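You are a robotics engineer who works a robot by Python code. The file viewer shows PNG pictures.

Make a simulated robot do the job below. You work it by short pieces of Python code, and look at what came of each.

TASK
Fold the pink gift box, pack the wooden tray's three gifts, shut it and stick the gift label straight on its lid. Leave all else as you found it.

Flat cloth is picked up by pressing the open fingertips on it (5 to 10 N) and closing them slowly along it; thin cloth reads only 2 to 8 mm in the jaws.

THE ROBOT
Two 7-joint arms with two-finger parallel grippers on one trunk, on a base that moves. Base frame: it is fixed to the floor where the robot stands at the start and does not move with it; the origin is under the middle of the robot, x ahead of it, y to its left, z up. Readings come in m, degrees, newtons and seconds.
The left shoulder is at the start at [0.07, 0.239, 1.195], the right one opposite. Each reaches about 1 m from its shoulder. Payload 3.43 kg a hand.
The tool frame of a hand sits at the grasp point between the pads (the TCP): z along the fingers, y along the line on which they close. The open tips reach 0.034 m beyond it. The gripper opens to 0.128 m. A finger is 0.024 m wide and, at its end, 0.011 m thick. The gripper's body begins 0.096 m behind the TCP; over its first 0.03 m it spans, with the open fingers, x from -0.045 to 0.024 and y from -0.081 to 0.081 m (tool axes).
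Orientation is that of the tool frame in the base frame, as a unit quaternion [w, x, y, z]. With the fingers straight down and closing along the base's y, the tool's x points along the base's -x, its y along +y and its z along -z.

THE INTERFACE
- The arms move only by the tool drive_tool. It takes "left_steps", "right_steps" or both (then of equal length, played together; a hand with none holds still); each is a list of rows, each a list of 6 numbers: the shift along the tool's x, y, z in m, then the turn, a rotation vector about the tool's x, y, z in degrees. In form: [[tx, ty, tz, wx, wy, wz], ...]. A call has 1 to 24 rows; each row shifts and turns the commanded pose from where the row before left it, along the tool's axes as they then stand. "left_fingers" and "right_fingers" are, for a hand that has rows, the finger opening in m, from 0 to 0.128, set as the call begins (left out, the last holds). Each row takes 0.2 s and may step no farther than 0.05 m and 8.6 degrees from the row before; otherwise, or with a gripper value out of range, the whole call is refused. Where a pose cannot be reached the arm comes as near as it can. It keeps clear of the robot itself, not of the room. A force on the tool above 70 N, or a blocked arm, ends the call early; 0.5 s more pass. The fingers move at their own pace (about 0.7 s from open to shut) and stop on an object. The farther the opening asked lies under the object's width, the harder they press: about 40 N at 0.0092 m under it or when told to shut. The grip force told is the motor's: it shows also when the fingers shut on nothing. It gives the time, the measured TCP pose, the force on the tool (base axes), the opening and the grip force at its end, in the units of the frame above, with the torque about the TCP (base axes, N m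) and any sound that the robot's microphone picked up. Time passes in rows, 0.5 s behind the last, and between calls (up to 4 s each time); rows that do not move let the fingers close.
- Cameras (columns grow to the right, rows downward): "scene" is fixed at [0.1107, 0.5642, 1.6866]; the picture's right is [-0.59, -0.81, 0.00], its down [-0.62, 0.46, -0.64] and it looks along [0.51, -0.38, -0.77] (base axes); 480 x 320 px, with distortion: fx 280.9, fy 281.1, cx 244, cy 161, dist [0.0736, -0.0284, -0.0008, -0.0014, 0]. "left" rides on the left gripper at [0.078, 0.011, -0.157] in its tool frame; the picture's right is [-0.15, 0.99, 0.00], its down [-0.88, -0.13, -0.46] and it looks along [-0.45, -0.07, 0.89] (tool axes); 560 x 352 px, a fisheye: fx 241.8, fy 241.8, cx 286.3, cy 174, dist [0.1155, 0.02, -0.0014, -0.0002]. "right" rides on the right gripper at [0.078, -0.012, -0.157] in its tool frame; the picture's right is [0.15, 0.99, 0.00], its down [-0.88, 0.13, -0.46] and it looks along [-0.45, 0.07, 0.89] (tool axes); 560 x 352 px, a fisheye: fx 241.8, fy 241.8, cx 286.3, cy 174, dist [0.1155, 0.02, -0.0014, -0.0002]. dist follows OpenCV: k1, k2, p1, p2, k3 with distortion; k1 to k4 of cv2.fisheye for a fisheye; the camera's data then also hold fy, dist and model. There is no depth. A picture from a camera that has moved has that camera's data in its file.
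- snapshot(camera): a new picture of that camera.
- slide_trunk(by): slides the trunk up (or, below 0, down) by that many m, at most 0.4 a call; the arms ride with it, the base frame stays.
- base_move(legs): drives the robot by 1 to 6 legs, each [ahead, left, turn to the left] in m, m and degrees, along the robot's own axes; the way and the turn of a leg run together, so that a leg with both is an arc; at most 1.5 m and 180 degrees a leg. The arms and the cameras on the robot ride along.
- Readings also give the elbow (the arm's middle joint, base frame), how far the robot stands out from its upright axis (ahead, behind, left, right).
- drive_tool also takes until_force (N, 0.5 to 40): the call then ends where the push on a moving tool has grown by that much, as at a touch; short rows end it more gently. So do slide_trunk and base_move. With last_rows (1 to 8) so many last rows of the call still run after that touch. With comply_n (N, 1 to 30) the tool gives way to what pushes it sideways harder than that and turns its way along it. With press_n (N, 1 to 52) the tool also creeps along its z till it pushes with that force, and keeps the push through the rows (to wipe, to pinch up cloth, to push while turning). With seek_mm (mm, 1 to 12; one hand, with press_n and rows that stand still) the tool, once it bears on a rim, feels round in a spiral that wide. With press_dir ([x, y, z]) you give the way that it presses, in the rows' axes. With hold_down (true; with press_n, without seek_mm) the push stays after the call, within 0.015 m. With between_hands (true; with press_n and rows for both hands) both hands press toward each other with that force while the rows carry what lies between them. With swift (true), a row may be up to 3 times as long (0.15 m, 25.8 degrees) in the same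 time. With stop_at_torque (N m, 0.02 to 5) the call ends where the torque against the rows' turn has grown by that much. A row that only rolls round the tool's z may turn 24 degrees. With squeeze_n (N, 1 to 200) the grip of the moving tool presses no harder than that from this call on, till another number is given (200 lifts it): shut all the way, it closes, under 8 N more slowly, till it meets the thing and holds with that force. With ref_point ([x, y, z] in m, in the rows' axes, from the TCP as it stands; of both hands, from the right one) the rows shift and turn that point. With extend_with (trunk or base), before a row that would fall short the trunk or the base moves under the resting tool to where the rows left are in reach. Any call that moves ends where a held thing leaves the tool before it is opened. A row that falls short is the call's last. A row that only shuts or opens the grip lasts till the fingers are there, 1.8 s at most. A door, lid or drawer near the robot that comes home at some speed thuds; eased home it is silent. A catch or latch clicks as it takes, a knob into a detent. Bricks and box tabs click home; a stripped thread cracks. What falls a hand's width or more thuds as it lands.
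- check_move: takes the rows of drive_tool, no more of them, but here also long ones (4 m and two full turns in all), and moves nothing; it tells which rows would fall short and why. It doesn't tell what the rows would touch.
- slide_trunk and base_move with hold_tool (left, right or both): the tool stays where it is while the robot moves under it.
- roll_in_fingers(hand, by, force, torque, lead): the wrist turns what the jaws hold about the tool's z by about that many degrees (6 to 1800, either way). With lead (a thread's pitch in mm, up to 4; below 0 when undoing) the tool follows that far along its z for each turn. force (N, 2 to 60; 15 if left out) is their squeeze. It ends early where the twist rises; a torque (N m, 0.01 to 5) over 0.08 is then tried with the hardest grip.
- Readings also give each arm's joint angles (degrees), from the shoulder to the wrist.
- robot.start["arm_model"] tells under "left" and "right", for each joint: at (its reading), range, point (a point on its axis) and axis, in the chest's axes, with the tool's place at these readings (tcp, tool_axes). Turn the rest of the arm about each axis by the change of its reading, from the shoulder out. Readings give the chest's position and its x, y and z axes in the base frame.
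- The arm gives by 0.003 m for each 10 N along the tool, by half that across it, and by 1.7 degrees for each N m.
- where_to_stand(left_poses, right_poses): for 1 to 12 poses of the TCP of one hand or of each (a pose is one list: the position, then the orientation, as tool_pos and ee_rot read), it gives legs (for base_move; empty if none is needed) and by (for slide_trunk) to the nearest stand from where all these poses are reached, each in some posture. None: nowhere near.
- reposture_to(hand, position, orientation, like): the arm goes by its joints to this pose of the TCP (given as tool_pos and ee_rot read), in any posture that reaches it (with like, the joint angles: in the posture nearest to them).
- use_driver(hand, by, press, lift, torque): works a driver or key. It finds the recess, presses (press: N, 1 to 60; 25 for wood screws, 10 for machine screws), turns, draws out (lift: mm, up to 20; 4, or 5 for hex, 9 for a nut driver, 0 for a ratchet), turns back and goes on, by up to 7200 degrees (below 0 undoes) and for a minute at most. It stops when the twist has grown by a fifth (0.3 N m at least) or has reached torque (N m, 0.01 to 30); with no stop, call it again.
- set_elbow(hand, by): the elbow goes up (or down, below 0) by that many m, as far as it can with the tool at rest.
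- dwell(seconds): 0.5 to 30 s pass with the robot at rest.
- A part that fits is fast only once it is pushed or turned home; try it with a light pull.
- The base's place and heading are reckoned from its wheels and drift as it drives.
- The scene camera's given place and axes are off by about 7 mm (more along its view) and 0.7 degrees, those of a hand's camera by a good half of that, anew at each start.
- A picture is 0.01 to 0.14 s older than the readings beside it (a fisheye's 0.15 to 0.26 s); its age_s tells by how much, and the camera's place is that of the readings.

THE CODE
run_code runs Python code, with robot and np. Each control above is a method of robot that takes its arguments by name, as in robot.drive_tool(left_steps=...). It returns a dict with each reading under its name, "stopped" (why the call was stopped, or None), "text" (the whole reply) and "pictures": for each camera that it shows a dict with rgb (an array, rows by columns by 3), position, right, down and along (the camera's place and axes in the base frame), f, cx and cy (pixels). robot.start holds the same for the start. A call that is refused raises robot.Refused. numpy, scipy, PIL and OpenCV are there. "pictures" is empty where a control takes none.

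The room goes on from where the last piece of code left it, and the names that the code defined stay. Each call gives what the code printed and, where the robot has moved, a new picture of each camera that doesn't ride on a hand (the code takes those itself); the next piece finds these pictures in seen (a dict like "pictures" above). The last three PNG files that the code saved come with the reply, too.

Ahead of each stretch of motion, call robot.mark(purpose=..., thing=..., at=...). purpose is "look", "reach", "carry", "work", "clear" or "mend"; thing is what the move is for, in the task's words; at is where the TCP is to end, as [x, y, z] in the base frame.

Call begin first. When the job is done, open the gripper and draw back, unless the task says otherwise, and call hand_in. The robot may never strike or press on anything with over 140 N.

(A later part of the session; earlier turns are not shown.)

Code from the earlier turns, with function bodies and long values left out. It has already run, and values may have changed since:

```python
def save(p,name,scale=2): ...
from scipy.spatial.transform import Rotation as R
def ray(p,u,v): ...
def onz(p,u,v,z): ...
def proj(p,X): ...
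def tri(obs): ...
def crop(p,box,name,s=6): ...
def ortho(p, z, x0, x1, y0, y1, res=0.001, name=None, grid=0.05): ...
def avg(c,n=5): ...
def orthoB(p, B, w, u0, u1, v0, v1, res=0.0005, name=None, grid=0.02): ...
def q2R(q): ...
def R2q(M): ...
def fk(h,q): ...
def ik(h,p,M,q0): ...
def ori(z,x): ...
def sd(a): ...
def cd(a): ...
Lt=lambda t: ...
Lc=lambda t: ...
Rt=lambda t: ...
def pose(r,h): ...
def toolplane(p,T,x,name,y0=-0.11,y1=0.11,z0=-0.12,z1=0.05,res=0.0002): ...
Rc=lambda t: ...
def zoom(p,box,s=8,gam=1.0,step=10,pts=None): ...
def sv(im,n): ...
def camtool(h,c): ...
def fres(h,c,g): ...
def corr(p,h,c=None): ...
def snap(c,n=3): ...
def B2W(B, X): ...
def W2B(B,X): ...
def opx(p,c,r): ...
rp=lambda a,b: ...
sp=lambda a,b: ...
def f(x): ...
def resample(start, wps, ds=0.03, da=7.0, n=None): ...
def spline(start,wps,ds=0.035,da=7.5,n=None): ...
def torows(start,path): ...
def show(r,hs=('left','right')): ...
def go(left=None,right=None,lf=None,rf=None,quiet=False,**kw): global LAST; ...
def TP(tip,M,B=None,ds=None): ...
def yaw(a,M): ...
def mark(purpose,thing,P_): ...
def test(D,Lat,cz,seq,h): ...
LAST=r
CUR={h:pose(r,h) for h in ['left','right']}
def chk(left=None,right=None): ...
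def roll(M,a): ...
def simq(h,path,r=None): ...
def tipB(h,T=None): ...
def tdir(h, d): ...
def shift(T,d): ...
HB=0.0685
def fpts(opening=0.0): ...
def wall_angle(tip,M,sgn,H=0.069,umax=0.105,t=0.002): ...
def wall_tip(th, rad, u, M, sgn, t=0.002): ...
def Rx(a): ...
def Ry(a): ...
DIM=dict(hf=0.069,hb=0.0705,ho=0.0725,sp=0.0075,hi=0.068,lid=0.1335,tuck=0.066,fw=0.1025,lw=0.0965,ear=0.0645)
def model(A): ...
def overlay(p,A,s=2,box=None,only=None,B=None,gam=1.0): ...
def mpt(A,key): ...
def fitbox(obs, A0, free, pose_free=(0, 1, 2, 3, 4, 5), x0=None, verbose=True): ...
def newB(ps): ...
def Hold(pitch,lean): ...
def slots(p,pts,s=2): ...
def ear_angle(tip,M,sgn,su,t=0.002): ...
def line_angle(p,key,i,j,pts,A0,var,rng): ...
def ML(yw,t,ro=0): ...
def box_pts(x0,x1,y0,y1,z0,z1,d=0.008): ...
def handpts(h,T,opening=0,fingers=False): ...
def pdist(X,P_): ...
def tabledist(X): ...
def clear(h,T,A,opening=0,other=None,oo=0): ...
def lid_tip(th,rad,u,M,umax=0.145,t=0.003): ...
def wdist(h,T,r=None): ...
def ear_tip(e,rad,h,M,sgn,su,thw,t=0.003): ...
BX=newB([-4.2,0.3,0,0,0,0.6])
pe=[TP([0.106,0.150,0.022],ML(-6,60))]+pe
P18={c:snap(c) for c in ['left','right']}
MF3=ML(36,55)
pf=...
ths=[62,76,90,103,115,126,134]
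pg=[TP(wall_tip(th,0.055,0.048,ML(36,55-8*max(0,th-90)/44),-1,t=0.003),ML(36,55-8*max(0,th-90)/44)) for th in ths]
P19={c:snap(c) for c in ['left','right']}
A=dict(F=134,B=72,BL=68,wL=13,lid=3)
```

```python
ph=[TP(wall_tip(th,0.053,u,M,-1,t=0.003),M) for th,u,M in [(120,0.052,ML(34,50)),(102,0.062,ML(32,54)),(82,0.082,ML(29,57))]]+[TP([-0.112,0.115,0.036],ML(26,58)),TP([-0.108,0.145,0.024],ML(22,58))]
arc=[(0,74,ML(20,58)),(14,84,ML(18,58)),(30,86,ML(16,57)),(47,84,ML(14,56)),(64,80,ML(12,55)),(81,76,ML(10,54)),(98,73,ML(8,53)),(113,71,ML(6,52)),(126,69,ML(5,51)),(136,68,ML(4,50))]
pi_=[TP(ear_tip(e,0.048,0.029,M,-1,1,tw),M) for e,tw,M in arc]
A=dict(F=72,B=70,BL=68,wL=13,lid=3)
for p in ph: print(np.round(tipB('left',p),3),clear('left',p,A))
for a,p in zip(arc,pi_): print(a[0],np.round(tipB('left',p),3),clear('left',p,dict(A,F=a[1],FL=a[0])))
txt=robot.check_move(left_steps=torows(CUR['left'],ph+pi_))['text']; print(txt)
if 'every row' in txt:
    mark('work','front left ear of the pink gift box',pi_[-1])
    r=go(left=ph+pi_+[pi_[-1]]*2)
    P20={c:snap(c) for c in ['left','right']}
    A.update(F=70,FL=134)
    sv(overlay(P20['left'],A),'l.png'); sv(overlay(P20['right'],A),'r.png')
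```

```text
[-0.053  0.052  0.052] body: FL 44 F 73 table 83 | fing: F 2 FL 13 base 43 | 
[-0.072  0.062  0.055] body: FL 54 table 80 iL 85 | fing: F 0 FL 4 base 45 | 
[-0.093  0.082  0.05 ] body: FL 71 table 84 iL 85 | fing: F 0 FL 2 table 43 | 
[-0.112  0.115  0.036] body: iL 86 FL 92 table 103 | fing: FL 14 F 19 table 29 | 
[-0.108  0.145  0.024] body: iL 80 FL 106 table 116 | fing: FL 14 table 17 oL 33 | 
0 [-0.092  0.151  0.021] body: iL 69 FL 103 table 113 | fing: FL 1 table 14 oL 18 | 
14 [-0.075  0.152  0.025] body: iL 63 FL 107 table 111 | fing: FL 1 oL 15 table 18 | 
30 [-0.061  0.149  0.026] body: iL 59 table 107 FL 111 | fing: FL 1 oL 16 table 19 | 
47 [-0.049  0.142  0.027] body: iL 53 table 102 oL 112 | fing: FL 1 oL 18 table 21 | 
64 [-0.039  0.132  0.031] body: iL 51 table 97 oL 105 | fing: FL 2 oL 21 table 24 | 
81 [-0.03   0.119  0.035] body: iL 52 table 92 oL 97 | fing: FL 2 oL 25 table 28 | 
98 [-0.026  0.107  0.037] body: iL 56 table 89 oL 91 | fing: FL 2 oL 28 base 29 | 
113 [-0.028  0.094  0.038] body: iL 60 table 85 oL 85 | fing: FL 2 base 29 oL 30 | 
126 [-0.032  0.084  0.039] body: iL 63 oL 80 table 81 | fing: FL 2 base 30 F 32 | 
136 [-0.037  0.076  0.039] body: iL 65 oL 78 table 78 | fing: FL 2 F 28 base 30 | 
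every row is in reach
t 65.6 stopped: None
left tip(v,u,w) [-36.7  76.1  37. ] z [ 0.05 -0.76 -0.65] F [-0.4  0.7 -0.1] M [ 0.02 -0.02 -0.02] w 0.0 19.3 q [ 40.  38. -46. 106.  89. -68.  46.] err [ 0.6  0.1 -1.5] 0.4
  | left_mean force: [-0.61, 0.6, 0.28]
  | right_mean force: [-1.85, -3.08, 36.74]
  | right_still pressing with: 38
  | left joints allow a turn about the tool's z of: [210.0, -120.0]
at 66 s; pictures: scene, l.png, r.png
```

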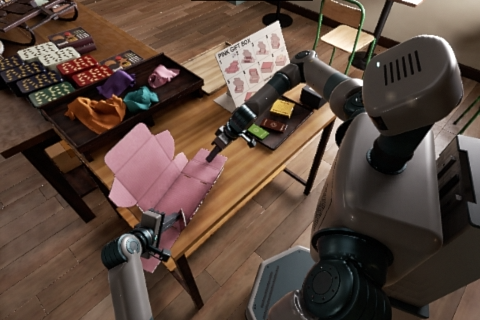

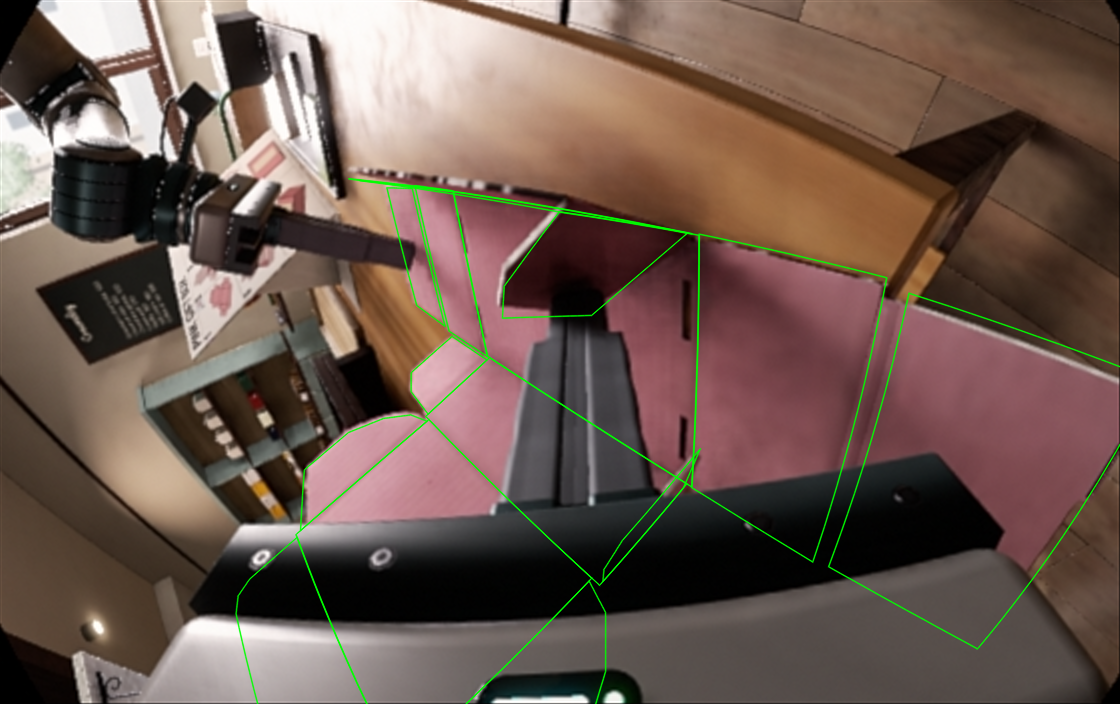

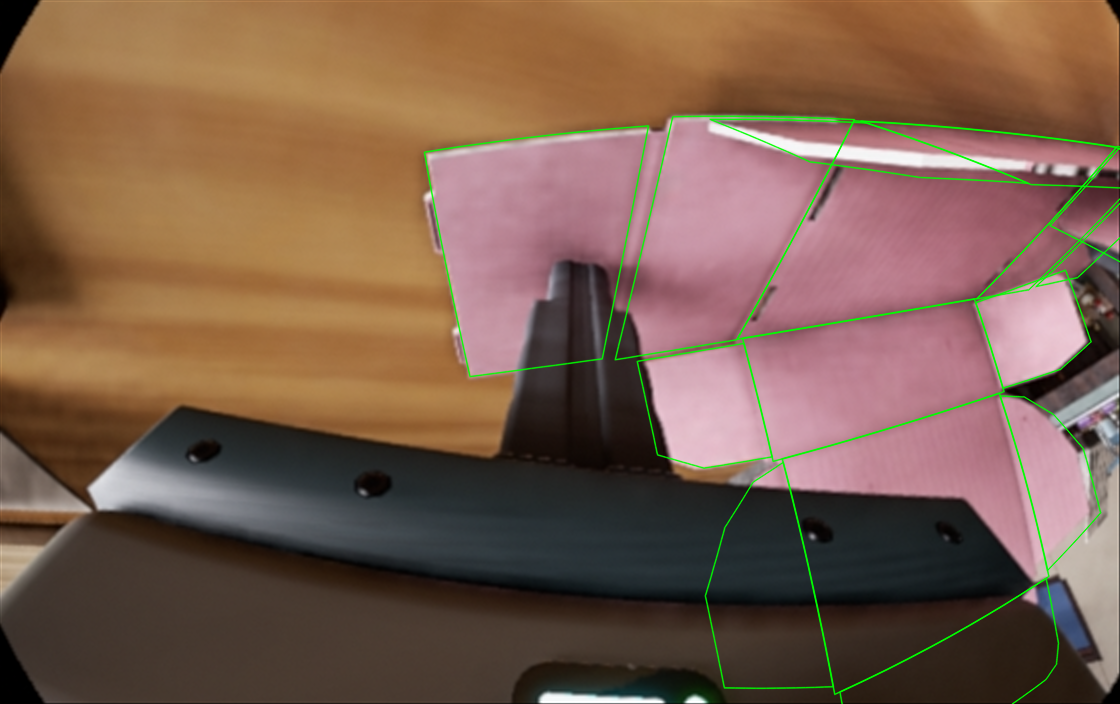

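```python
im=orthoB(P18['left'],BX,0,0.08,0.27,-0.08,0.08,res=0.0002,grid=0.01); sv(im,'a.png')
im2=orthoB(P20['right'],BX,0,-0.27,-0.08,-0.08,0.08,res=0.0002,grid=0.01); sv(im2,'b.png')
def prof(p,v0,v1,u0,u1):
    im=orthoB(p,BX,0,u0,u1,v0,v1,res=0.0002,grid=0).astype(float).mean(2).mean(0); us=np.arange(u1,u0,-0.0002)[:len(im)]
    from scipy.ndimage import gaussian_filter1d as gf
    from scipy.signal import find_peaks
    d=gf(im,12)-gf(im,2); k,pr=find_peaks(d,height=0.8); return [(round(us[i]*1000,1),round(d[i],1)) for i in k]
print(prof(P18['left'],-0.045,-0.027,0.08,0.26)); print(prof(P18['left'],-0.015,0.0,0.08,0.26)); print(prof(P20['right'],-0.045,-0.027,-0.27,-0.08))
```

```text
[(np.float64(232.0), np.float64(6.4)), (np.float64(209.0), np.float64(1.1)), (np.float64(195.6), np.float64(1.0)), (np.float64(187.4), np.float64(1.1)), (np.float64(183.0), np.float64(8.2)), (np.float64(176.0), np.float64(7.4)), (np.float64(105.6), np.float64(2.7)), (np.float64(98.6), np.float64(33.1)), (np.float64(85.4), np.float64(1.2))]
[(np.float64(249.4), np.float64(6.8)), (np.float64(182.8), np.float64(10.7)), (np.float64(176.0), np.float64(9.3)), (np.float64(148.2), np.float64(0.8)), (np.float64(144.4), np.float64(1.4)), (np.float64(131.2), np.float64(0.8)), (np.float64(105.0), np.float64(9.9)), (np.float64(91.8), np.float64(1.1)), (np.float64(85.8), np.float64(1.0))]
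[(np.float64(-88.6), np.float64(1.5)), (np.float64(-101.6), np.float64(36.9)), (np.float64(-109.0), np.float64(5.3)), (np.float64(-179.2), np.float64(10.8)), (np.float64(-186.0), np.float64(9.9)), (np.float64(-203.6), np.float64(0.9)), (np.float64(-210.0), np.float64(1.0)), (np.float64(-230.2), np.float64(0.9)), (np.float64(-243.8), np.float64(1.1)), (np.float64(-255.2), np.float64(31.0)), (np.float64(-258.2), np.float64(10.7))]
at 66 s; pictures: a.png, b.png
```

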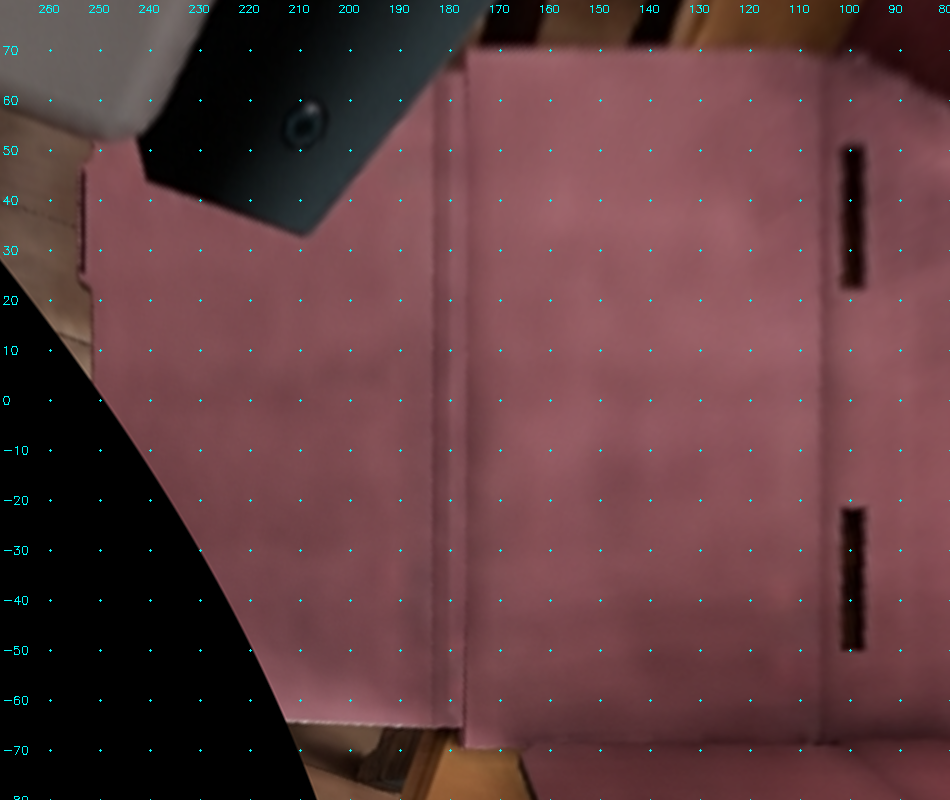

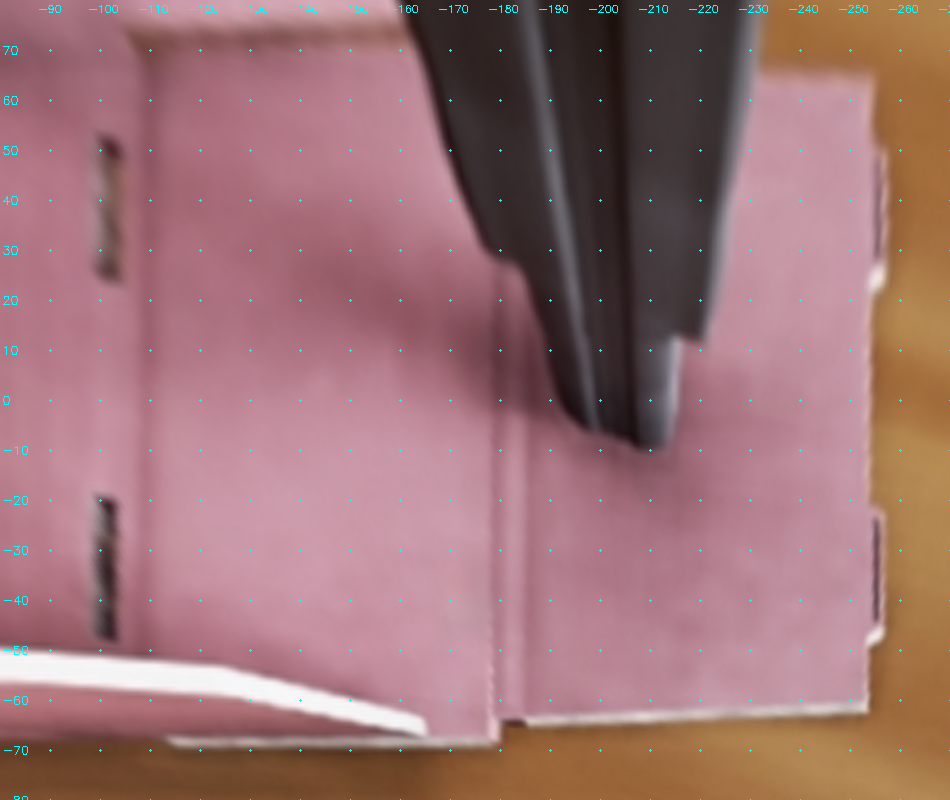

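```python
BX=newB([0.3,-1.6,0,0,0,0]); HA=0.107; HW=-0.00125
DIM.update(ho=0.0705,sp=0.007,hi=0.0685,fw=0.1036)
_model=model if '_model' not in globals() else _model
def model(A): return {k:v+[0,0,HW] for k,v in _model(A).items()}
def Rpinch(thw,t=50,u=0.0,rad=0.034):
    M=Ry(-(90-thw))@Rc(t); return TP(np.array([-HB,u,HW])+rad*np.array([-cd(thw),0,sd(thw)]),M)
def above(T,d): return (T[0]-d*T[1][:,2],T[1])
WO=0.042
def side_pose(E,t,su=1,edge=1,v=-0.004,w=WO,yw=0):
    # E=(|u|,w) of the pushing finger's tip edge (1: back edge, 2: pad edge)
    M=Lt(t) if su>0 else Rt(t); y=np.array([0,su*cd(t),-sd(t)])
    return TP(np.array([v,su*E[0],E[1]])+y*(w/2+(0.011 if edge==1 else 0)),yaw(yw*su,M))
def raise_pose(th,rad,t,su=1,tk=0.002,**k):
    return side_pose((HA+rad*cd(th)+tk*sd(th),HW+rad*sd(th)-tk*cd(th)),t,su,**k)
# left: off the ear, out to the left, under the flap's end
pl1=spline(CUR['left'],[TP([-0.02,0.095,0.045],ML(4,51)),TP([-0.006,0.135,0.052],ML(3,52)),TP([-0.004,0.20,0.05],ML(2,55))],ds=0.028)
pl2=spline(pl1[-1],[TP([-0.004,0.275,0.035],Lt(57)),TP([-0.004,0.287,-0.02],Lt(58)),side_pose((0.245,-0.024),58),side_pose((0.228,-0.025),58)],ds=0.028)
A=dict(F=72,FL=70,B=69,BL=68,wL=13,lid=3)
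for p in pl1: print(np.round(tipB('left',p),3),clear('left',p,A,0))
for p in pl2: print(np.round(tipB('left',p),3),clear('left',p,A,WO))
Tr=pose(LAST,'right'); Tr=(Tr[0]+[0,0,-0.014],Tr[1])
Tg=Rpinch(72)
up=R.from_euler('z',BX[1]).as_matrix()@np.array([-cd(72),0,sd(72)])
pr=spline(Tr,[TP([-0.005,-0.2,0.04],Hold(26,20)),TP([-0.045,-0.13,0.105],roll(Hold(22,36),45)),(Rpinch(72,u=-0.03)[0]+0.062*up,Tg[1])],ds=0.03,da=8)
for p in pr[::2]+pr[-1:]: print(np.round(tipB('right',p),3),clear('right',p,A,0.03))
print(len(pl2),len(pr)); CUR['right']=Tr
chk(pl1+pl2,pr+[Tg]); simq('right',pr+[Tg])
```

```text
[-0.019  0.096  0.045] body: iL 70 wL 86 FL 92 | fing: FL 0 BL 31 base 37 | 
[-0.01   0.121  0.051] body: iL 75 wL 86 BL 114 | fing: FL 1 BL 18 oL 43 | 
[-0.004  0.146  0.052] body: iL 83 wL 92 BL 135 | fing: FL 16 BL 22 oL 44 | 
[-0.002  0.173  0.052] body: iL 97 wL 109 oL 156 | fing: FL 41 BL 42 oL 44 | 
[-0.004  0.2    0.05 ] body: iL 115 wL 132 oL 177 | fing: iL 42 oL 50 table 60 | 
[-0.004  0.235  0.048] body: iL 142 wL 163 oL 205 | fing: iL 22 oL 76 table 86 | 
[-0.004  0.262  0.042] body: iL 161 wL 187 oL 224 | fing: iL 31 oL 94 table 104 | 
[-0.004  0.277  0.033] body: iL 168 wL 200 oL 231 | fing: iL 38 oL 101 table 110 | 
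[-0.004  0.284  0.007] body: iL 160 wL 206 oL 224 | fing: iL 32 oL 96 table 105 | 
[-0.004  0.287 -0.022] body: iL 147 wL 210 oL 211 | fing: iL 18 oL 92 table 102 | 
[-0.004  0.271 -0.047] body: iL 120 oL 185 table 187 | fing: iL 16 oL 78 table 86 | 
[-0.004  0.245 -0.052] body: iL 96 oL 160 table 163 | fing: iL 6 oL 55 table 62 | 
[-0.002 -0.202  0.024] body: FR 88 table 102 F 103 | fing: iR 11 table 13 oR 26 | 
[-0.011 -0.194  0.058] body: FR 127 table 130 iR 140 | fing: iR 44 table 46 oR 55 | 
[-0.022 -0.176  0.083] body: FR 142 table 148 iR 157 | fing: FR 52 iR 67 oR 68 | 
[-0.034 -0.153  0.099] body: FR 142 table 157 iR 161 | fing: FR 41 F 68 oR 83 | 
[-0.047 -0.127  0.105] body: FR 135 table 148 iR 156 | fing: FR 34 F 40 oR 87 | 
[-0.066 -0.094  0.104] body: FR 118 table 139 F 144 | fing: F 22 FR 22 oR 86 | 
[-0.087 -0.052  0.097] body: FR 95 F 113 table 125 | fing: F 19 FR 43 table 81 | 
[-0.098 -0.03   0.09 ] body: FR 81 F 93 table 116 | fing: F 23 FR 58 table 76 | 
7 14
every row is in reach
2 [  68.   62.  -83.  129. -124.   59.  -91.] 0.0 elb [-0.26 -0.59  0.31]
5 [  67.   63.  -78.  131. -117.   57.  -71.] 0.0 elb [-0.27 -0.6   0.31]
8 [  63.   62.  -73.  134. -119.   54.  -48.] 0.0 elb [-0.27 -0.59  0.3 ]
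11 [  58.   58.  -71.  133. -113.   48.  -33.] 0.0 elb [-0.26 -0.58  0.27]
14 [  48.   48.  -72.  125. -120.   41.  -23.] 0.0 elb [-0.24 -0.53  0.2 ]
at 66 s; pictures: scene
```

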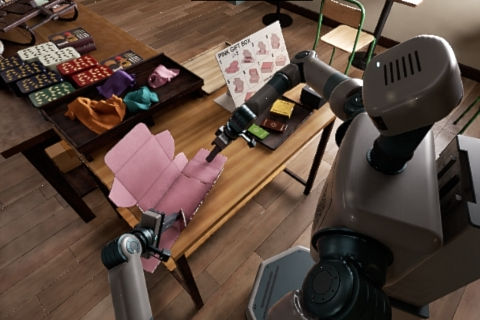

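```python
mark('clear','front left ear of the pink gift box',pl1[-1])
r=go(left=pl1,quiet=True)
pl2=spline(pl1[-1],[TP([-0.004,0.275,0.035],Lt(57)),TP([-0.004,0.289,-0.02],Lt(58)),side_pose((0.247,-0.026),58),side_pose((0.230,-0.027),58)],n=len(pr))
mark('reach','left side wall of the pink gift box',pl2[-1])
r=go(pl2,pr,lf=WO,rf=0.03)
P21={c:snap(c) for c in ['left','right']}
sv(overlay(P21['left'],A),'l.png'); sv(overlay(P21['right'],A),'r.png')
```

```text
t 71.1 stopped: None
left tip(v,u,w) [ -3.7 247.9 -52.1] z [-0.   -0.84 -0.54] F [-0.4  0.2 -0.9] M [ 0.   -0.01  0.02] w 0.0415 0.1 q [ 34.  41. -36.  74. 108. -80.   4.] err [0.3 0.8 2.2] 0.4
right tip(v,u,w) [-95.8 -29.7  86.4] z [ 0.19  0.76 -0.62] F [-0.9 -0.2  0.8] M [0.03 0.01 0.01] w 0.03 0.0 q [  52.   54.  -69.  133. -116.   45.  -19.] err [ 2.8  0.5 -3.2] 1.5
  | left joints allow a turn about the tool's z of: [170.0, -180.0]
  | right joints allow a turn about the tool's z of: [220.0, -210.0]
at 71 s; pictures: scene, l.png, r.png
```

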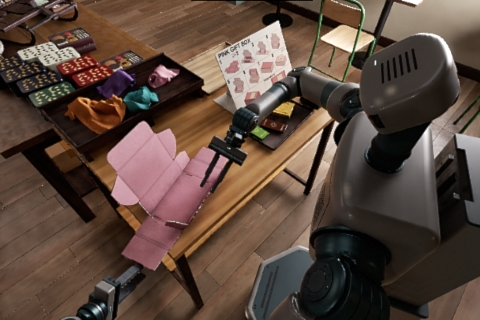

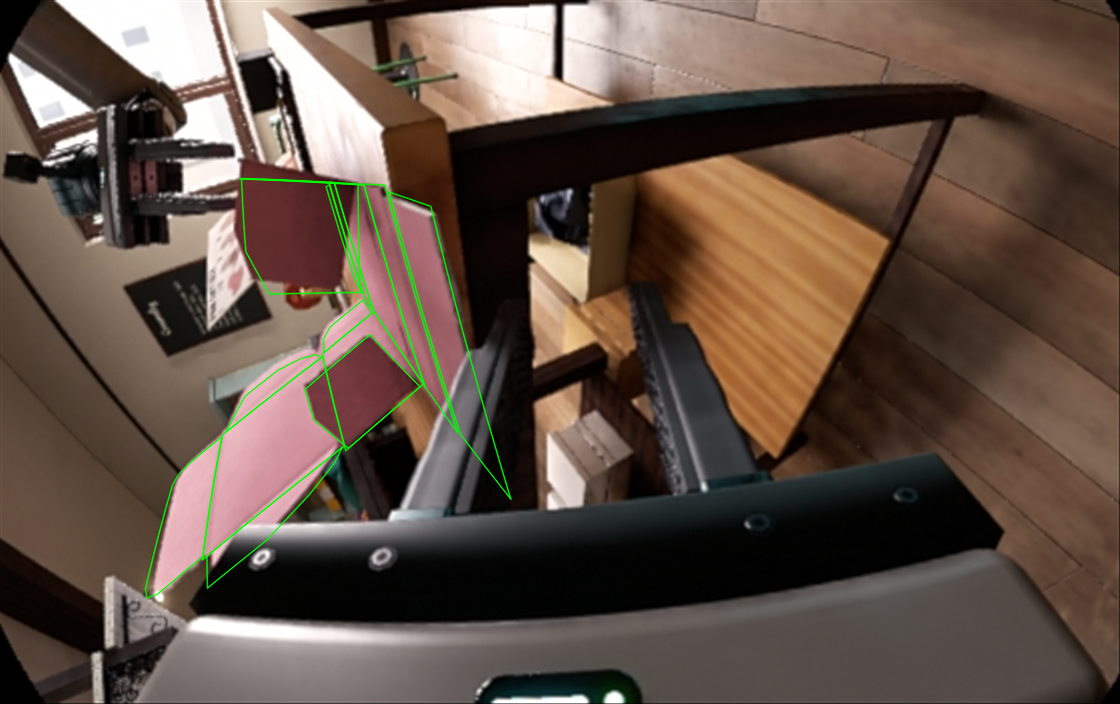

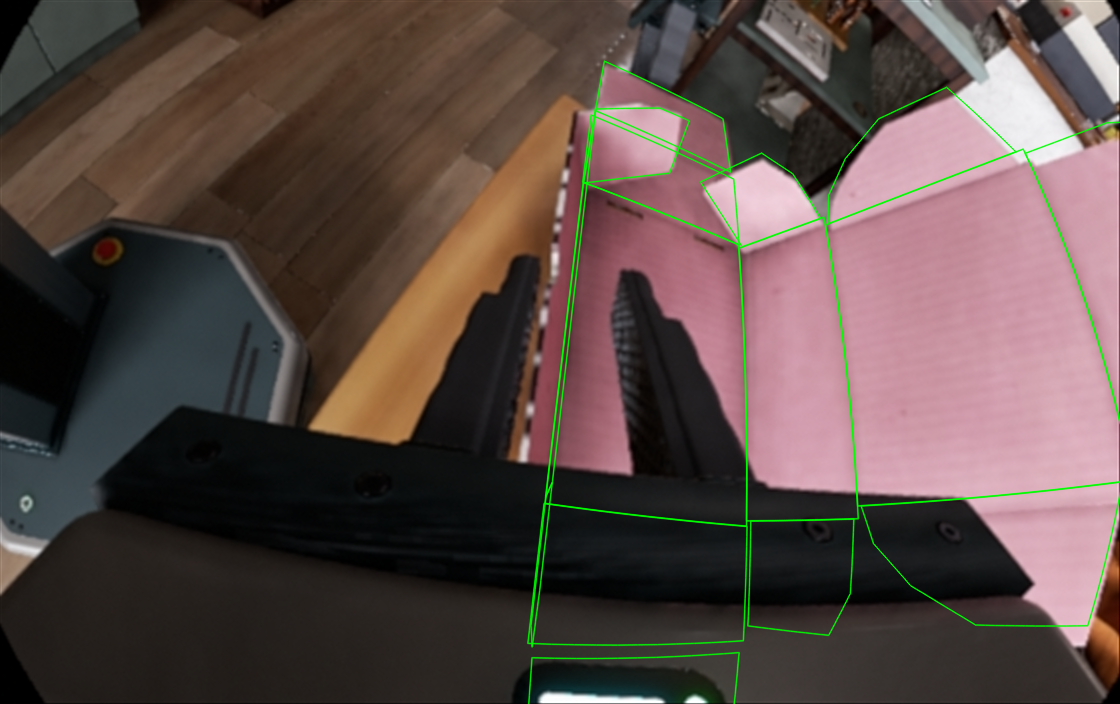

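```python
CUR['right']=pose(LAST,'right'); CUR['left']=shift(CUR['left'],[0.0003,0.0005,0.001])
print(line_angle(P21['right'],'F',2,3,np.array([(572,150),(556,250),(533,400)])/2,{},'F',np.arange(50,80,0.5)))
pr=spline(CUR['right'],[Rpinch(65,u=-0.02,rad=0.074),Rpinch(64.5,u=-0.006,rad=0.048),Rpinch(64.5)],ds=0.016)
for p in pr: print(np.round(tipB('right',p),3),clear('right',p,dict(A,F=64.5),0.03))
mark('reach','front wall of the pink gift box',pr[-1])
r=go(right=pr)
r=go(right=[CUR['right']],rf=0.0,squeeze_n=35)
P22={c:snap(c) for c in ['left','right']}
A.update(F=64.5)
sv(overlay(P22['left'],A),'l.png'); sv(overlay(P22['right'],A),'r.png')
```

```text
(np.float64(63.0), np.float64(0.7250935710207158))
[-0.1   -0.024  0.075] body: FR 67 F 79 table 96 | fing: F 12 FR 51 table 59 | 
[-0.099 -0.019  0.063] body: FR 55 F 67 table 79 | fing: F 14 table 47 FR 47 | 
[-0.094 -0.013  0.052] body: FR 43 F 54 table 67 | fing: F 14 table 35 FR 42 | 
[-0.089 -0.005  0.041] body: FR 30 F 40 table 56 | fing: F 14 table 24 FR 37 | 
[-0.083 -0.     0.029] body: FR 17 F 28 table 44 | fing: table 12 F 14 base 28 | 
t 72.6 stopped: None
right tip(v,u,w) [-84.5   0.7  27.8] z [ 0.27  0.77 -0.58] F [0.2 0.8 0.4] M [0.01 0.03 0.02] w 0.03 0.1 q [  44.   49.  -71.  129. -134.   41.  -20.] err [-1.2  0.7 -1.7] 0.6
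  | right joints allow a turn about the tool's z of: [250.0, -190.0]
t 74.0 stopped: None
right tip(v,u,w) [-83.2  -0.5  28. ] z [ 0.27  0.77 -0.58] F [ 0.  -0.1  2.1] M [-0.01  0.03  0.01] w 0.0027 39.7 q [  43.   49.  -70.  129. -134.   41.  -20.] err [ 0.  -0.5 -1.4] 0.2
  | left_mean force: [0.09, 0.06, -0.07]
  | right_mean force: [0.16, 0.2, 0.03]
  | right joints allow a turn about the tool's z of: [250.0, -190.0]
at 74 s; pictures: scene, l.png, r.png
```

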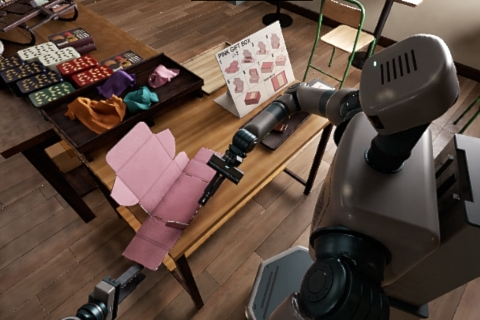

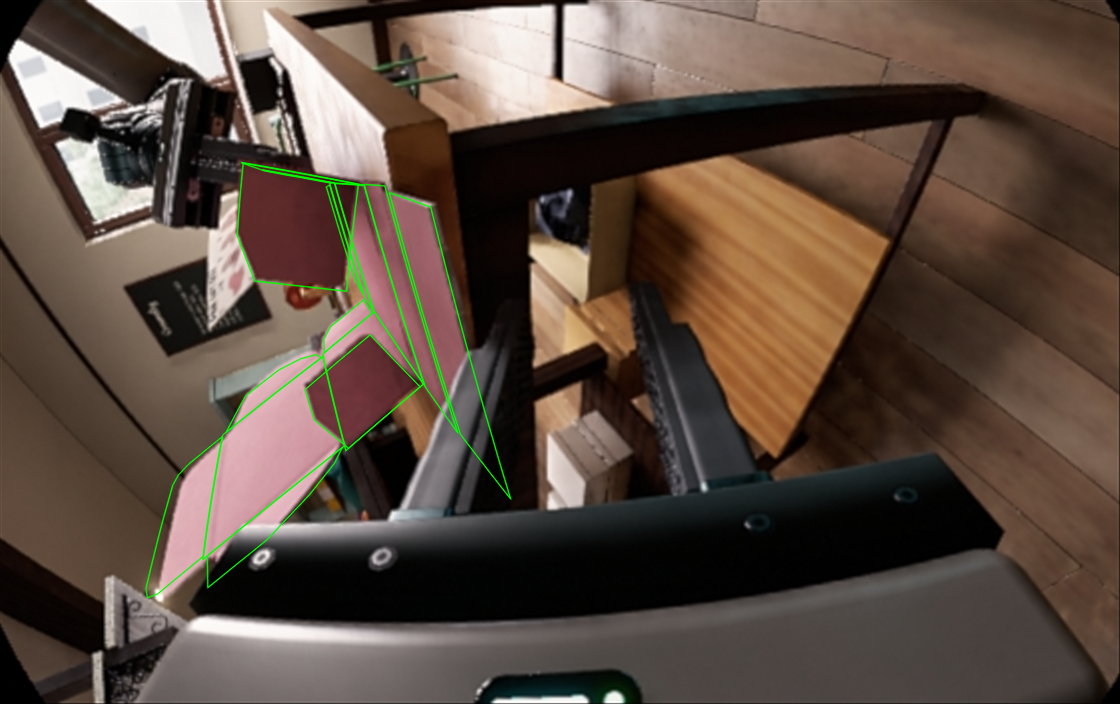

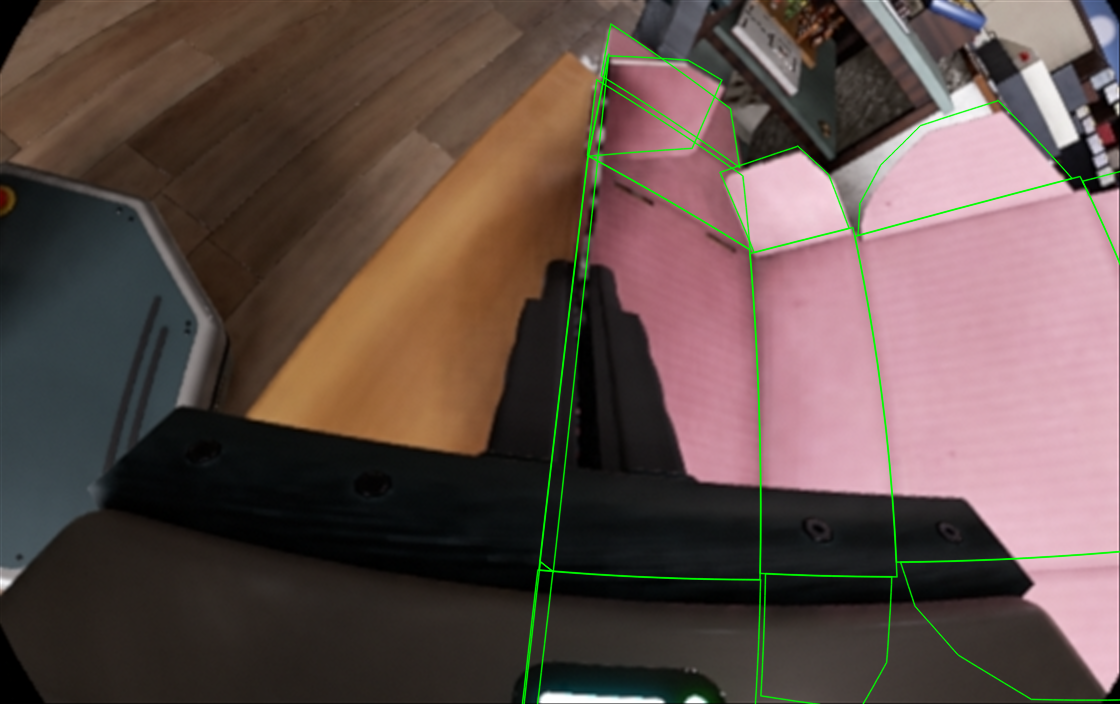

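```python
arc=[(-5,0.123,58),(4,0.123,58),(15,0.123,57),(27,0.122,56),(39,0.121,54),(51,0.12,52),(62,0.119,50),(72,0.118,48),(81,0.118,46),(88,0.118,45)]
pj=[raise_pose(*a) for a in arc]
for a,p in zip(arc,pj): print(a[0],np.round(tipB('left',p),3),clear('left',p,dict(A,oL=a[0]),WO,CUR['right']))
txt=robot.check_move(left_steps=torows(CUR['left'],pj))['text']; print(txt)
if 'every row' in txt:
    mark('work','left side wall of the pink gift box',pj[-1])
    r=go(left=pj+[pj[-1]]*2)
    P23={c:snap(c) for c in ['left','right']}
    A.update(oL=85,FL=86,BL=86,B=66,iL=8)
    sv(overlay(P23['left'],A),'l.png'); sv(overlay(P23['right'],A),'r.png')
```

```text
-5 [-0.004  0.246 -0.041] body: iL 110 table 170 oL 170 | fing: iL 0 oL 52 table 63 | hands 236
4 [-0.004  0.247 -0.022] body: iL 108 wL 171 oL 175 | fing: iL 0 oL 52 table 64 | hands 233
15 [-0.004  0.244  0.002] body: iL 107 wL 166 oL 179 | fing: iL 0 oL 52 table 68 | hands 227
27 [-0.004  0.235  0.026] body: iL 106 wL 158 oL 180 | fing: iL 0 oL 51 table 73 | hands 217
39 [-0.004  0.221  0.047] body: iL 105 wL 146 oL 180 | fing: iL 1 oL 50 table 75 | hands 206
51 [-0.004  0.204  0.066] body: iL 105 wL 131 oL 178 | fing: iL 2 oL 48 FL 64 | hands 192
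62 [-0.004  0.185  0.078] body: iL 105 wL 118 lid 171 | fing: iL 1 oL 46 FL 53 | hands 178
72 [-0.004  0.167  0.087] body: iL 106 wL 109 lid 154 | fing: iL 2 oL 43 FL 45 | hands 165
81 [-0.004  0.15   0.092] body: wL 101 iL 108 lid 140 | fing: iL 1 FL 41 oL 42 | hands 152
88 [-0.004  0.136  0.094] body: wL 95 iL 110 lid 131 | fing: iL 2 FL 32 BL 34 | hands 142
every row is in reach
t 76.5 stopped: None
left tip(v,u,w) [ -3.2 135.5  92.3] z [-0.   -0.71 -0.71] F [0.5 0.4 1.1] M [-0.03 -0.07  0.02] w 0.0416 0.0 q [ 49.  40. -44. 100.  95. -80.  42.] err [ 0.8 -0.3 -1.6] 0.3
  | left_mean force: [-0.15, 0.54, 0.13]
  | right_mean force: [-0.71, -0.26, 3.49]
  | left joints allow a turn about the tool's z of: [210.0, -130.0]
at 77 s; pictures: scene, l.png, r.png
```

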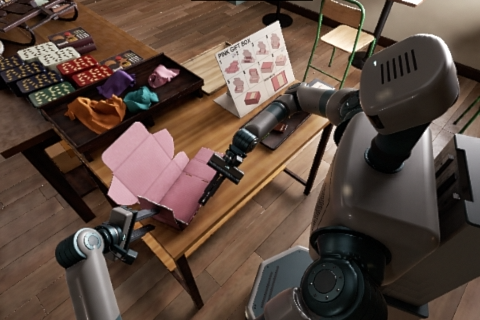

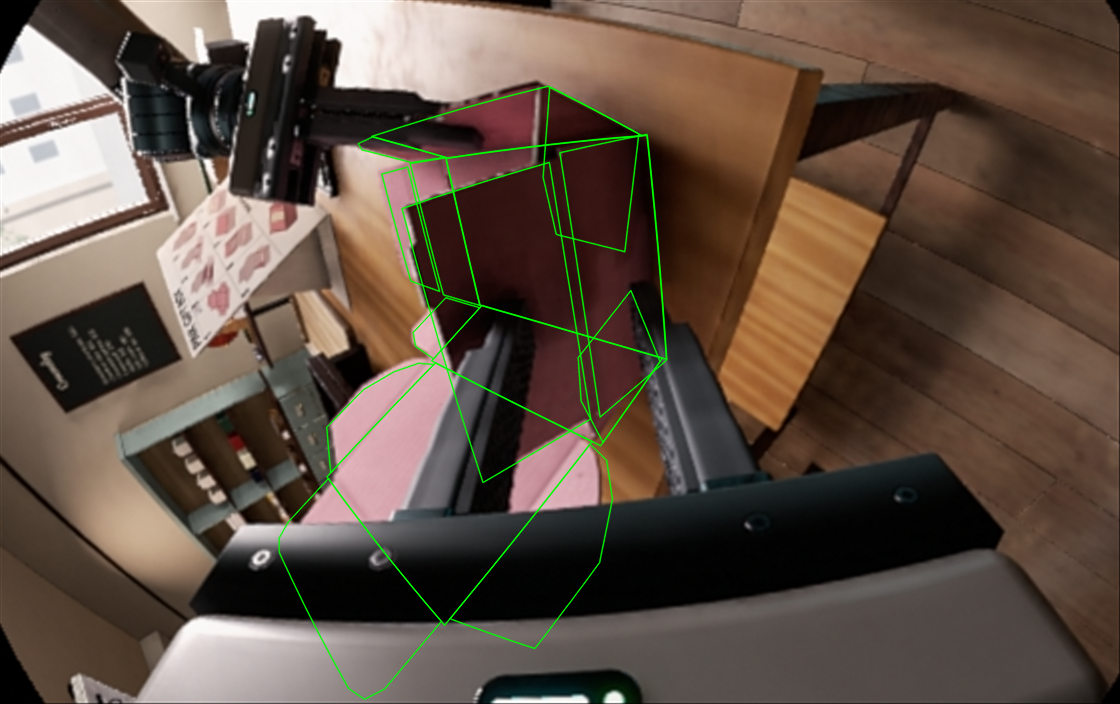

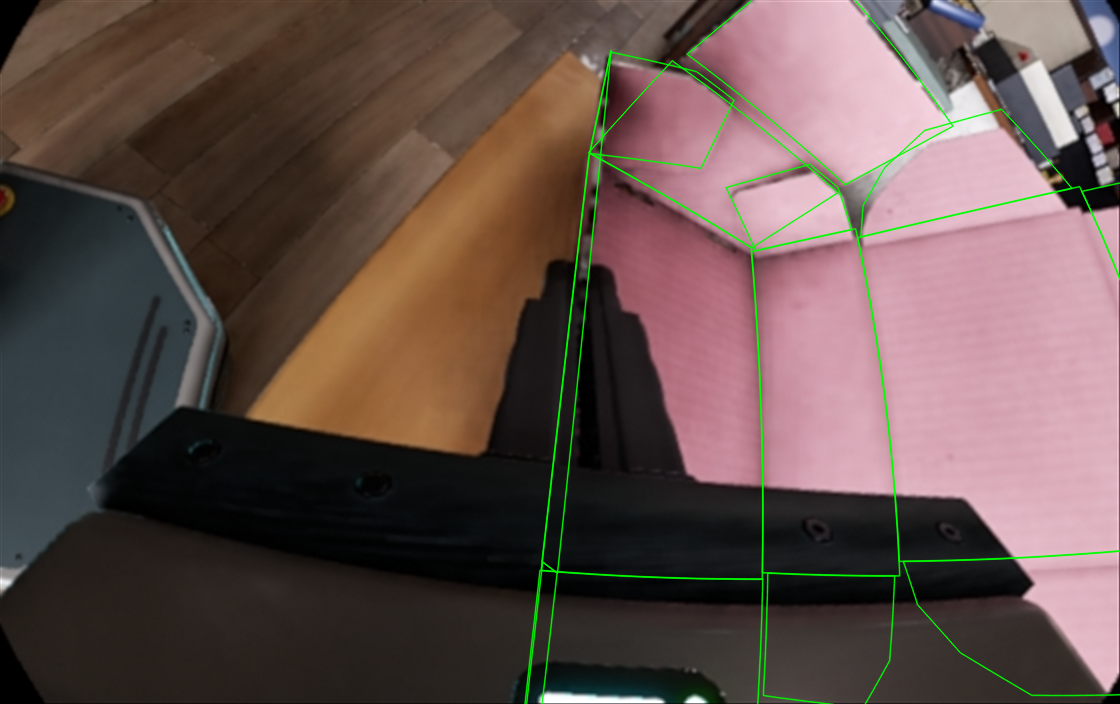

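```python
pr=[Rpinch(a) for a in [68,74,80,85.5,89.5,91]]
mark('work','front wall of the pink gift box',pr[-1])
r=go(right=pr+[pr[-1]]*2); show(r,['left'])
P24={c:snap(c) for c in ['left','right']}
A.update(oL=87,FL=88,BL=88,B=64,iL=5,F=91)
sv(overlay(P24['left'],A),'l.png'); sv(overlay(P24['right'],A),'r.png'); sv(zoom(P24['right'],(270,0,470,140),6,1,20),'c.png')
```

```text
t 78.2 stopped: None
right tip(v,u,w) [-68.3   1.7  33.1] z [-0.01  0.77 -0.64] F [-0.6 -0.8  4.2] M [-0.45 -0.02  0.06] w 0.0026 40.0 q [ 55.  46. -74. 116. -94.  45. -29.] err [-0.5  1.7  0.3] 0.5
  | left_mean force: [-0.19, 1.02, 0.03]
  | right_mean force: [-0.52, -1.08, 2.87]
  | right joints allow a turn about the tool's z of: [200.0, -140.0]
t 78.2 stopped: None
left tip(v,u,w) [ -3.3 135.2  92.4] z [-0.   -0.71 -0.71] F [ 1.1  1.  -0.8] M [-0.03  0.01  0.02] w 0.0417 0.0 q [ 49.  40. -44. 101.  95. -80.  42.] err [ 0.8 -0.6 -1.5] 0.5
  | left_mean force: [-0.19, 1.02, 0.03]
  | right_mean force: [-0.52, -1.08, 2.87]
  | right joints allow a turn about the tool's z of: [200.0, -140.0]
at 78 s; pictures: scene, l.png, r.png, c.png
```

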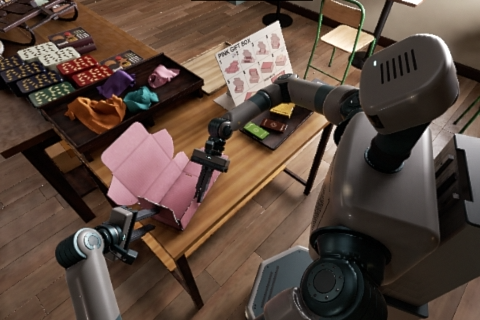

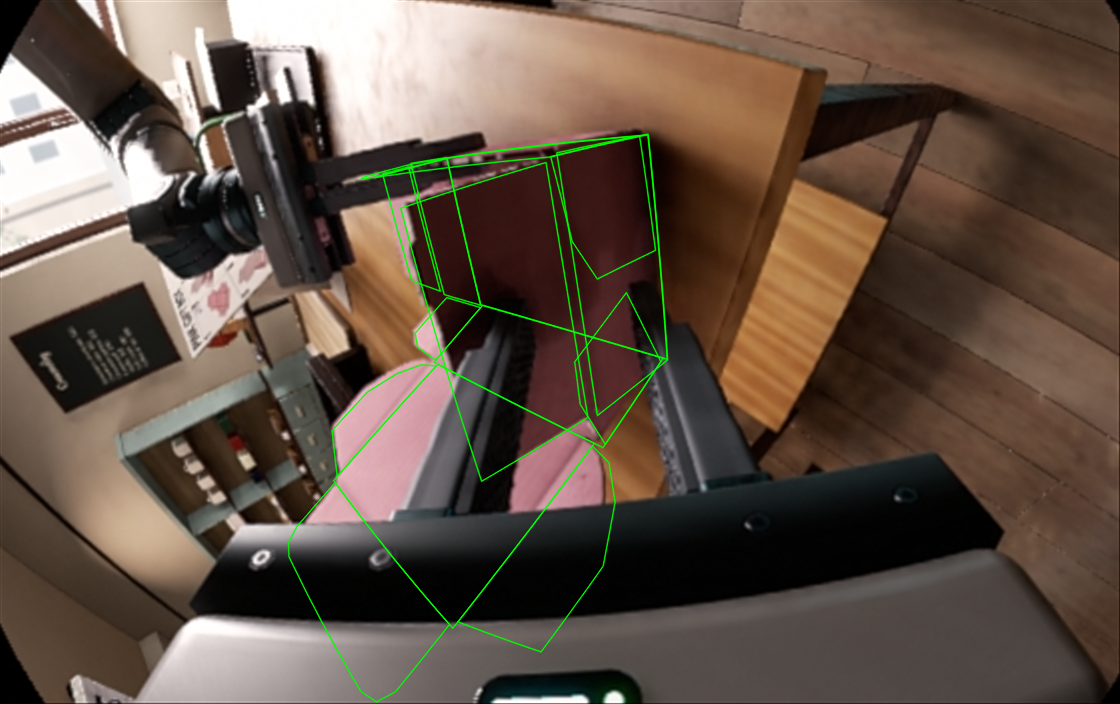

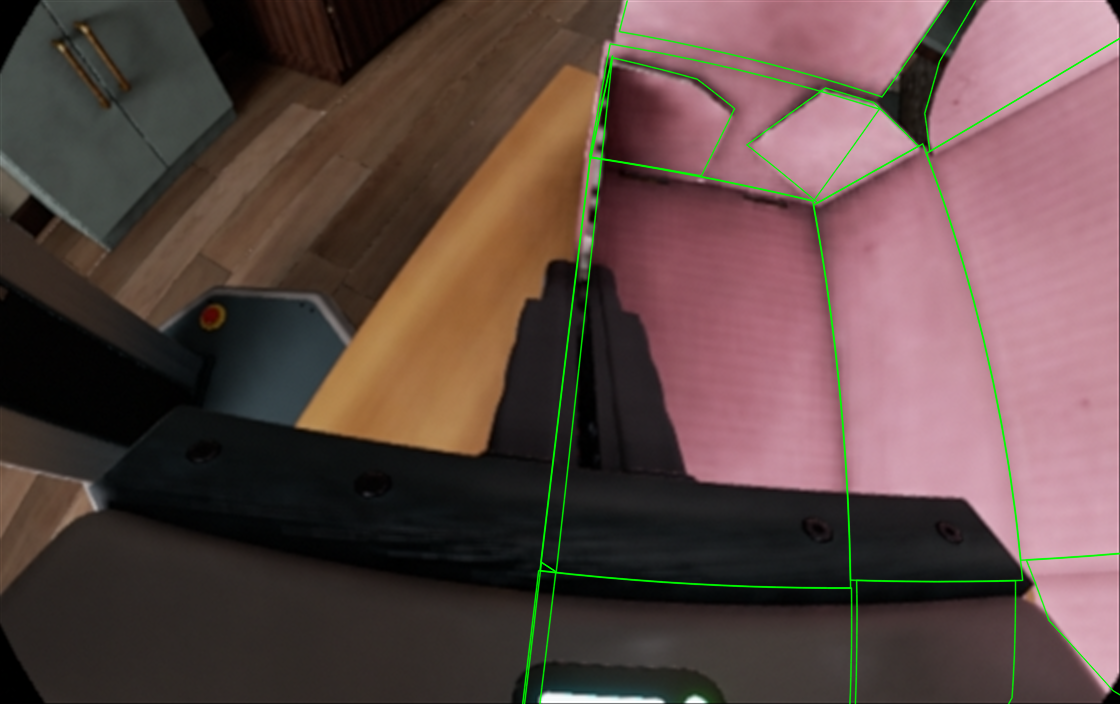

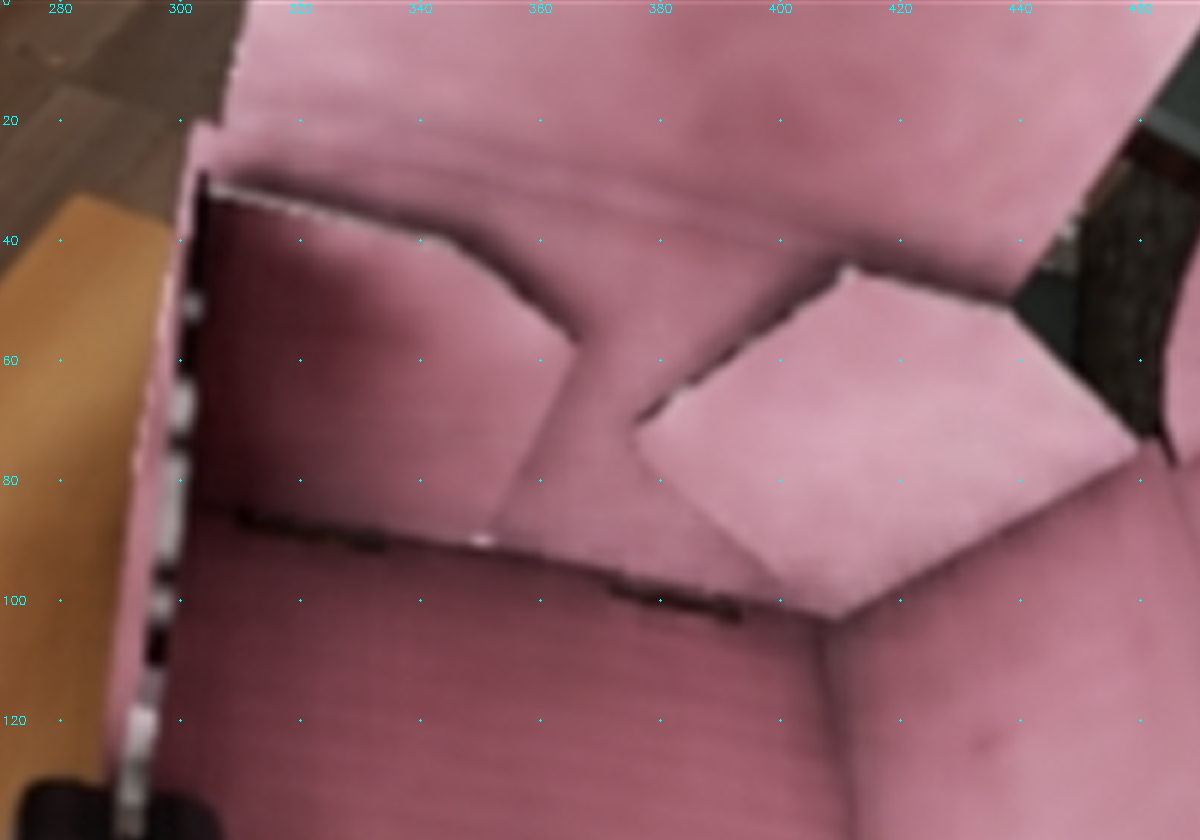

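```python
def over_pose(phi,r_,t,su=1,tk=0.0014,w=WO,**k):
    c2=np.array([HA,HW+DIM['ho']])+DIM['sp']*np.array([cd(90+phi/2),sd(90+phi/2)])
    d=np.array([cd(90+phi),sd(90+phi)]); n=np.array([-sd(90+phi),cd(90+phi)]); y=np.array([cd(t),-sd(t)])
    E2=c2+d*r_; E1=E2-0.011*y
    lead=max(0,(E1-E2)@n); E2=E2-n*(lead+tk)
    return side_pose(E2,t,su,edge=2,w=w,**k),E2,E2+w*y
arc=[(6,0.034,45),(17,0.034,43),(29,0.033,41),(41,0.032,38),(53,0.031,34),(65,0.030,29),(77,0.029,24),(89,0.029,19),(101,0.031,14),(113,0.034,10),(124,0.039,6),(134,0.046,3),(142,0.054,1),(147,0.060,0)]
pk=[]
for a in arc:
    T,E2,E3=over_pose(*a); pk.append(T)
    print(a[0],np.round(E2,4),np.round(E3,4),clear('left',T,dict(A,oL=90,iL=a[0],B=64 if a[0]<45 else 87),WO,CUR['right']))
print(np.round(tipB('left'),4),np.round(tipB('left',pk[0]),4))
chk(pk); simq('left',pk)
```

```text
6 [0.1114 0.1109] [0.1411 0.0812] body: wL 105 iL 114 lid 141 | fing: iL 1 oL 36 FL 41 | hands 129
17 [0.1026 0.1107] [0.1333 0.0821] body: wL 102 iL 118 lid 136 | fing: iL 1 oL 29 FL 35 | hands 122
29 [0.0938 0.1074] [0.1255 0.0798] body: wL 98 iL 122 lid 130 | fing: iL 1 oL 21 FL 28 | hands 114
41 [0.0862 0.1023] [0.1193 0.0764] body: wL 94 lid 125 tuck 126 | fing: iL 1 oL 14 FL 21 | hands 105
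53 [0.0803 0.0957] [0.1151 0.0723] body: wL 27 tuck 35 lid 44 | fing: iL 1 oL 8 FL 16 | hands 96
65 [0.0766 0.0891] [0.1134 0.0687] body: wL 23 tuck 31 lid 37 | fing: iL 1 oL 6 FL 12 | hands 89
77 [0.0747 0.0826] [0.1131 0.0655] body: wL 21 tuck 31 lid 33 | fing: iL 1 oL 6 FL 10 | hands 83
89 [0.0731 0.0761] [0.1128 0.0625] body: wL 19 tuck 31 lid 31 | fing: iL 1 oL 5 FL 8 | hands 78
101 [0.0709 0.0692] [0.1117 0.059 ] body: wL 18 tuck 31 lid 31 | fing: iL 1 oL 4 FL 6 | hands 72
113 [0.0693 0.0611] [0.1107 0.0538] body: wL 17 lid 31 tuck 31 | fing: iL 1 oL 3 BL 4 | hands 68
124 [0.0677 0.0519] [0.1095 0.0475] body: wL 17 lid 31 tuck 31 | fing: iL 1 oL 2 FL 3 | hands 64
134 [0.0665 0.041 ] [0.1084 0.0388] body: wL 17 tuck 31 lid 31 | fing: iL 1 oL 1 FL 2 | hands 62
142 [0.066  0.0298] [0.108  0.0291] body: wL 17 lid 31 tuck 31 | fing: oL 1 iL 1 FL 2 | hands 62
147 [0.0664 0.0217] [0.1084 0.0217] body: wL 17 lid 31 tuck 31 | fing: iL 1 oL 1 FL 2 | hands 62
[-0.004   0.1357  0.094 ] [-0.004   0.1262  0.0961]
every row is in reach
2 [ 52.  36. -47. 101.  91. -81.  47.] 0.0 elb [-0.25  0.49  0.19]
5 [ 57.  32. -54. 102.  83. -87.  55.] 0.0 elb [-0.22  0.46  0.21]
8 [ 63.  27. -62. 101.  75. -97.  63.] 0.0 elb [-0.19  0.42  0.23]
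11 [  66.   22.  -68.   99.   70. -102.   66.] 0.0 elb [-0.17  0.39  0.23]
13 [  65.   20.  -70.   97.   68. -103.   66.] 0.0 elb [-0.16  0.38  0.23]
at 78 s; pictures: scene
```

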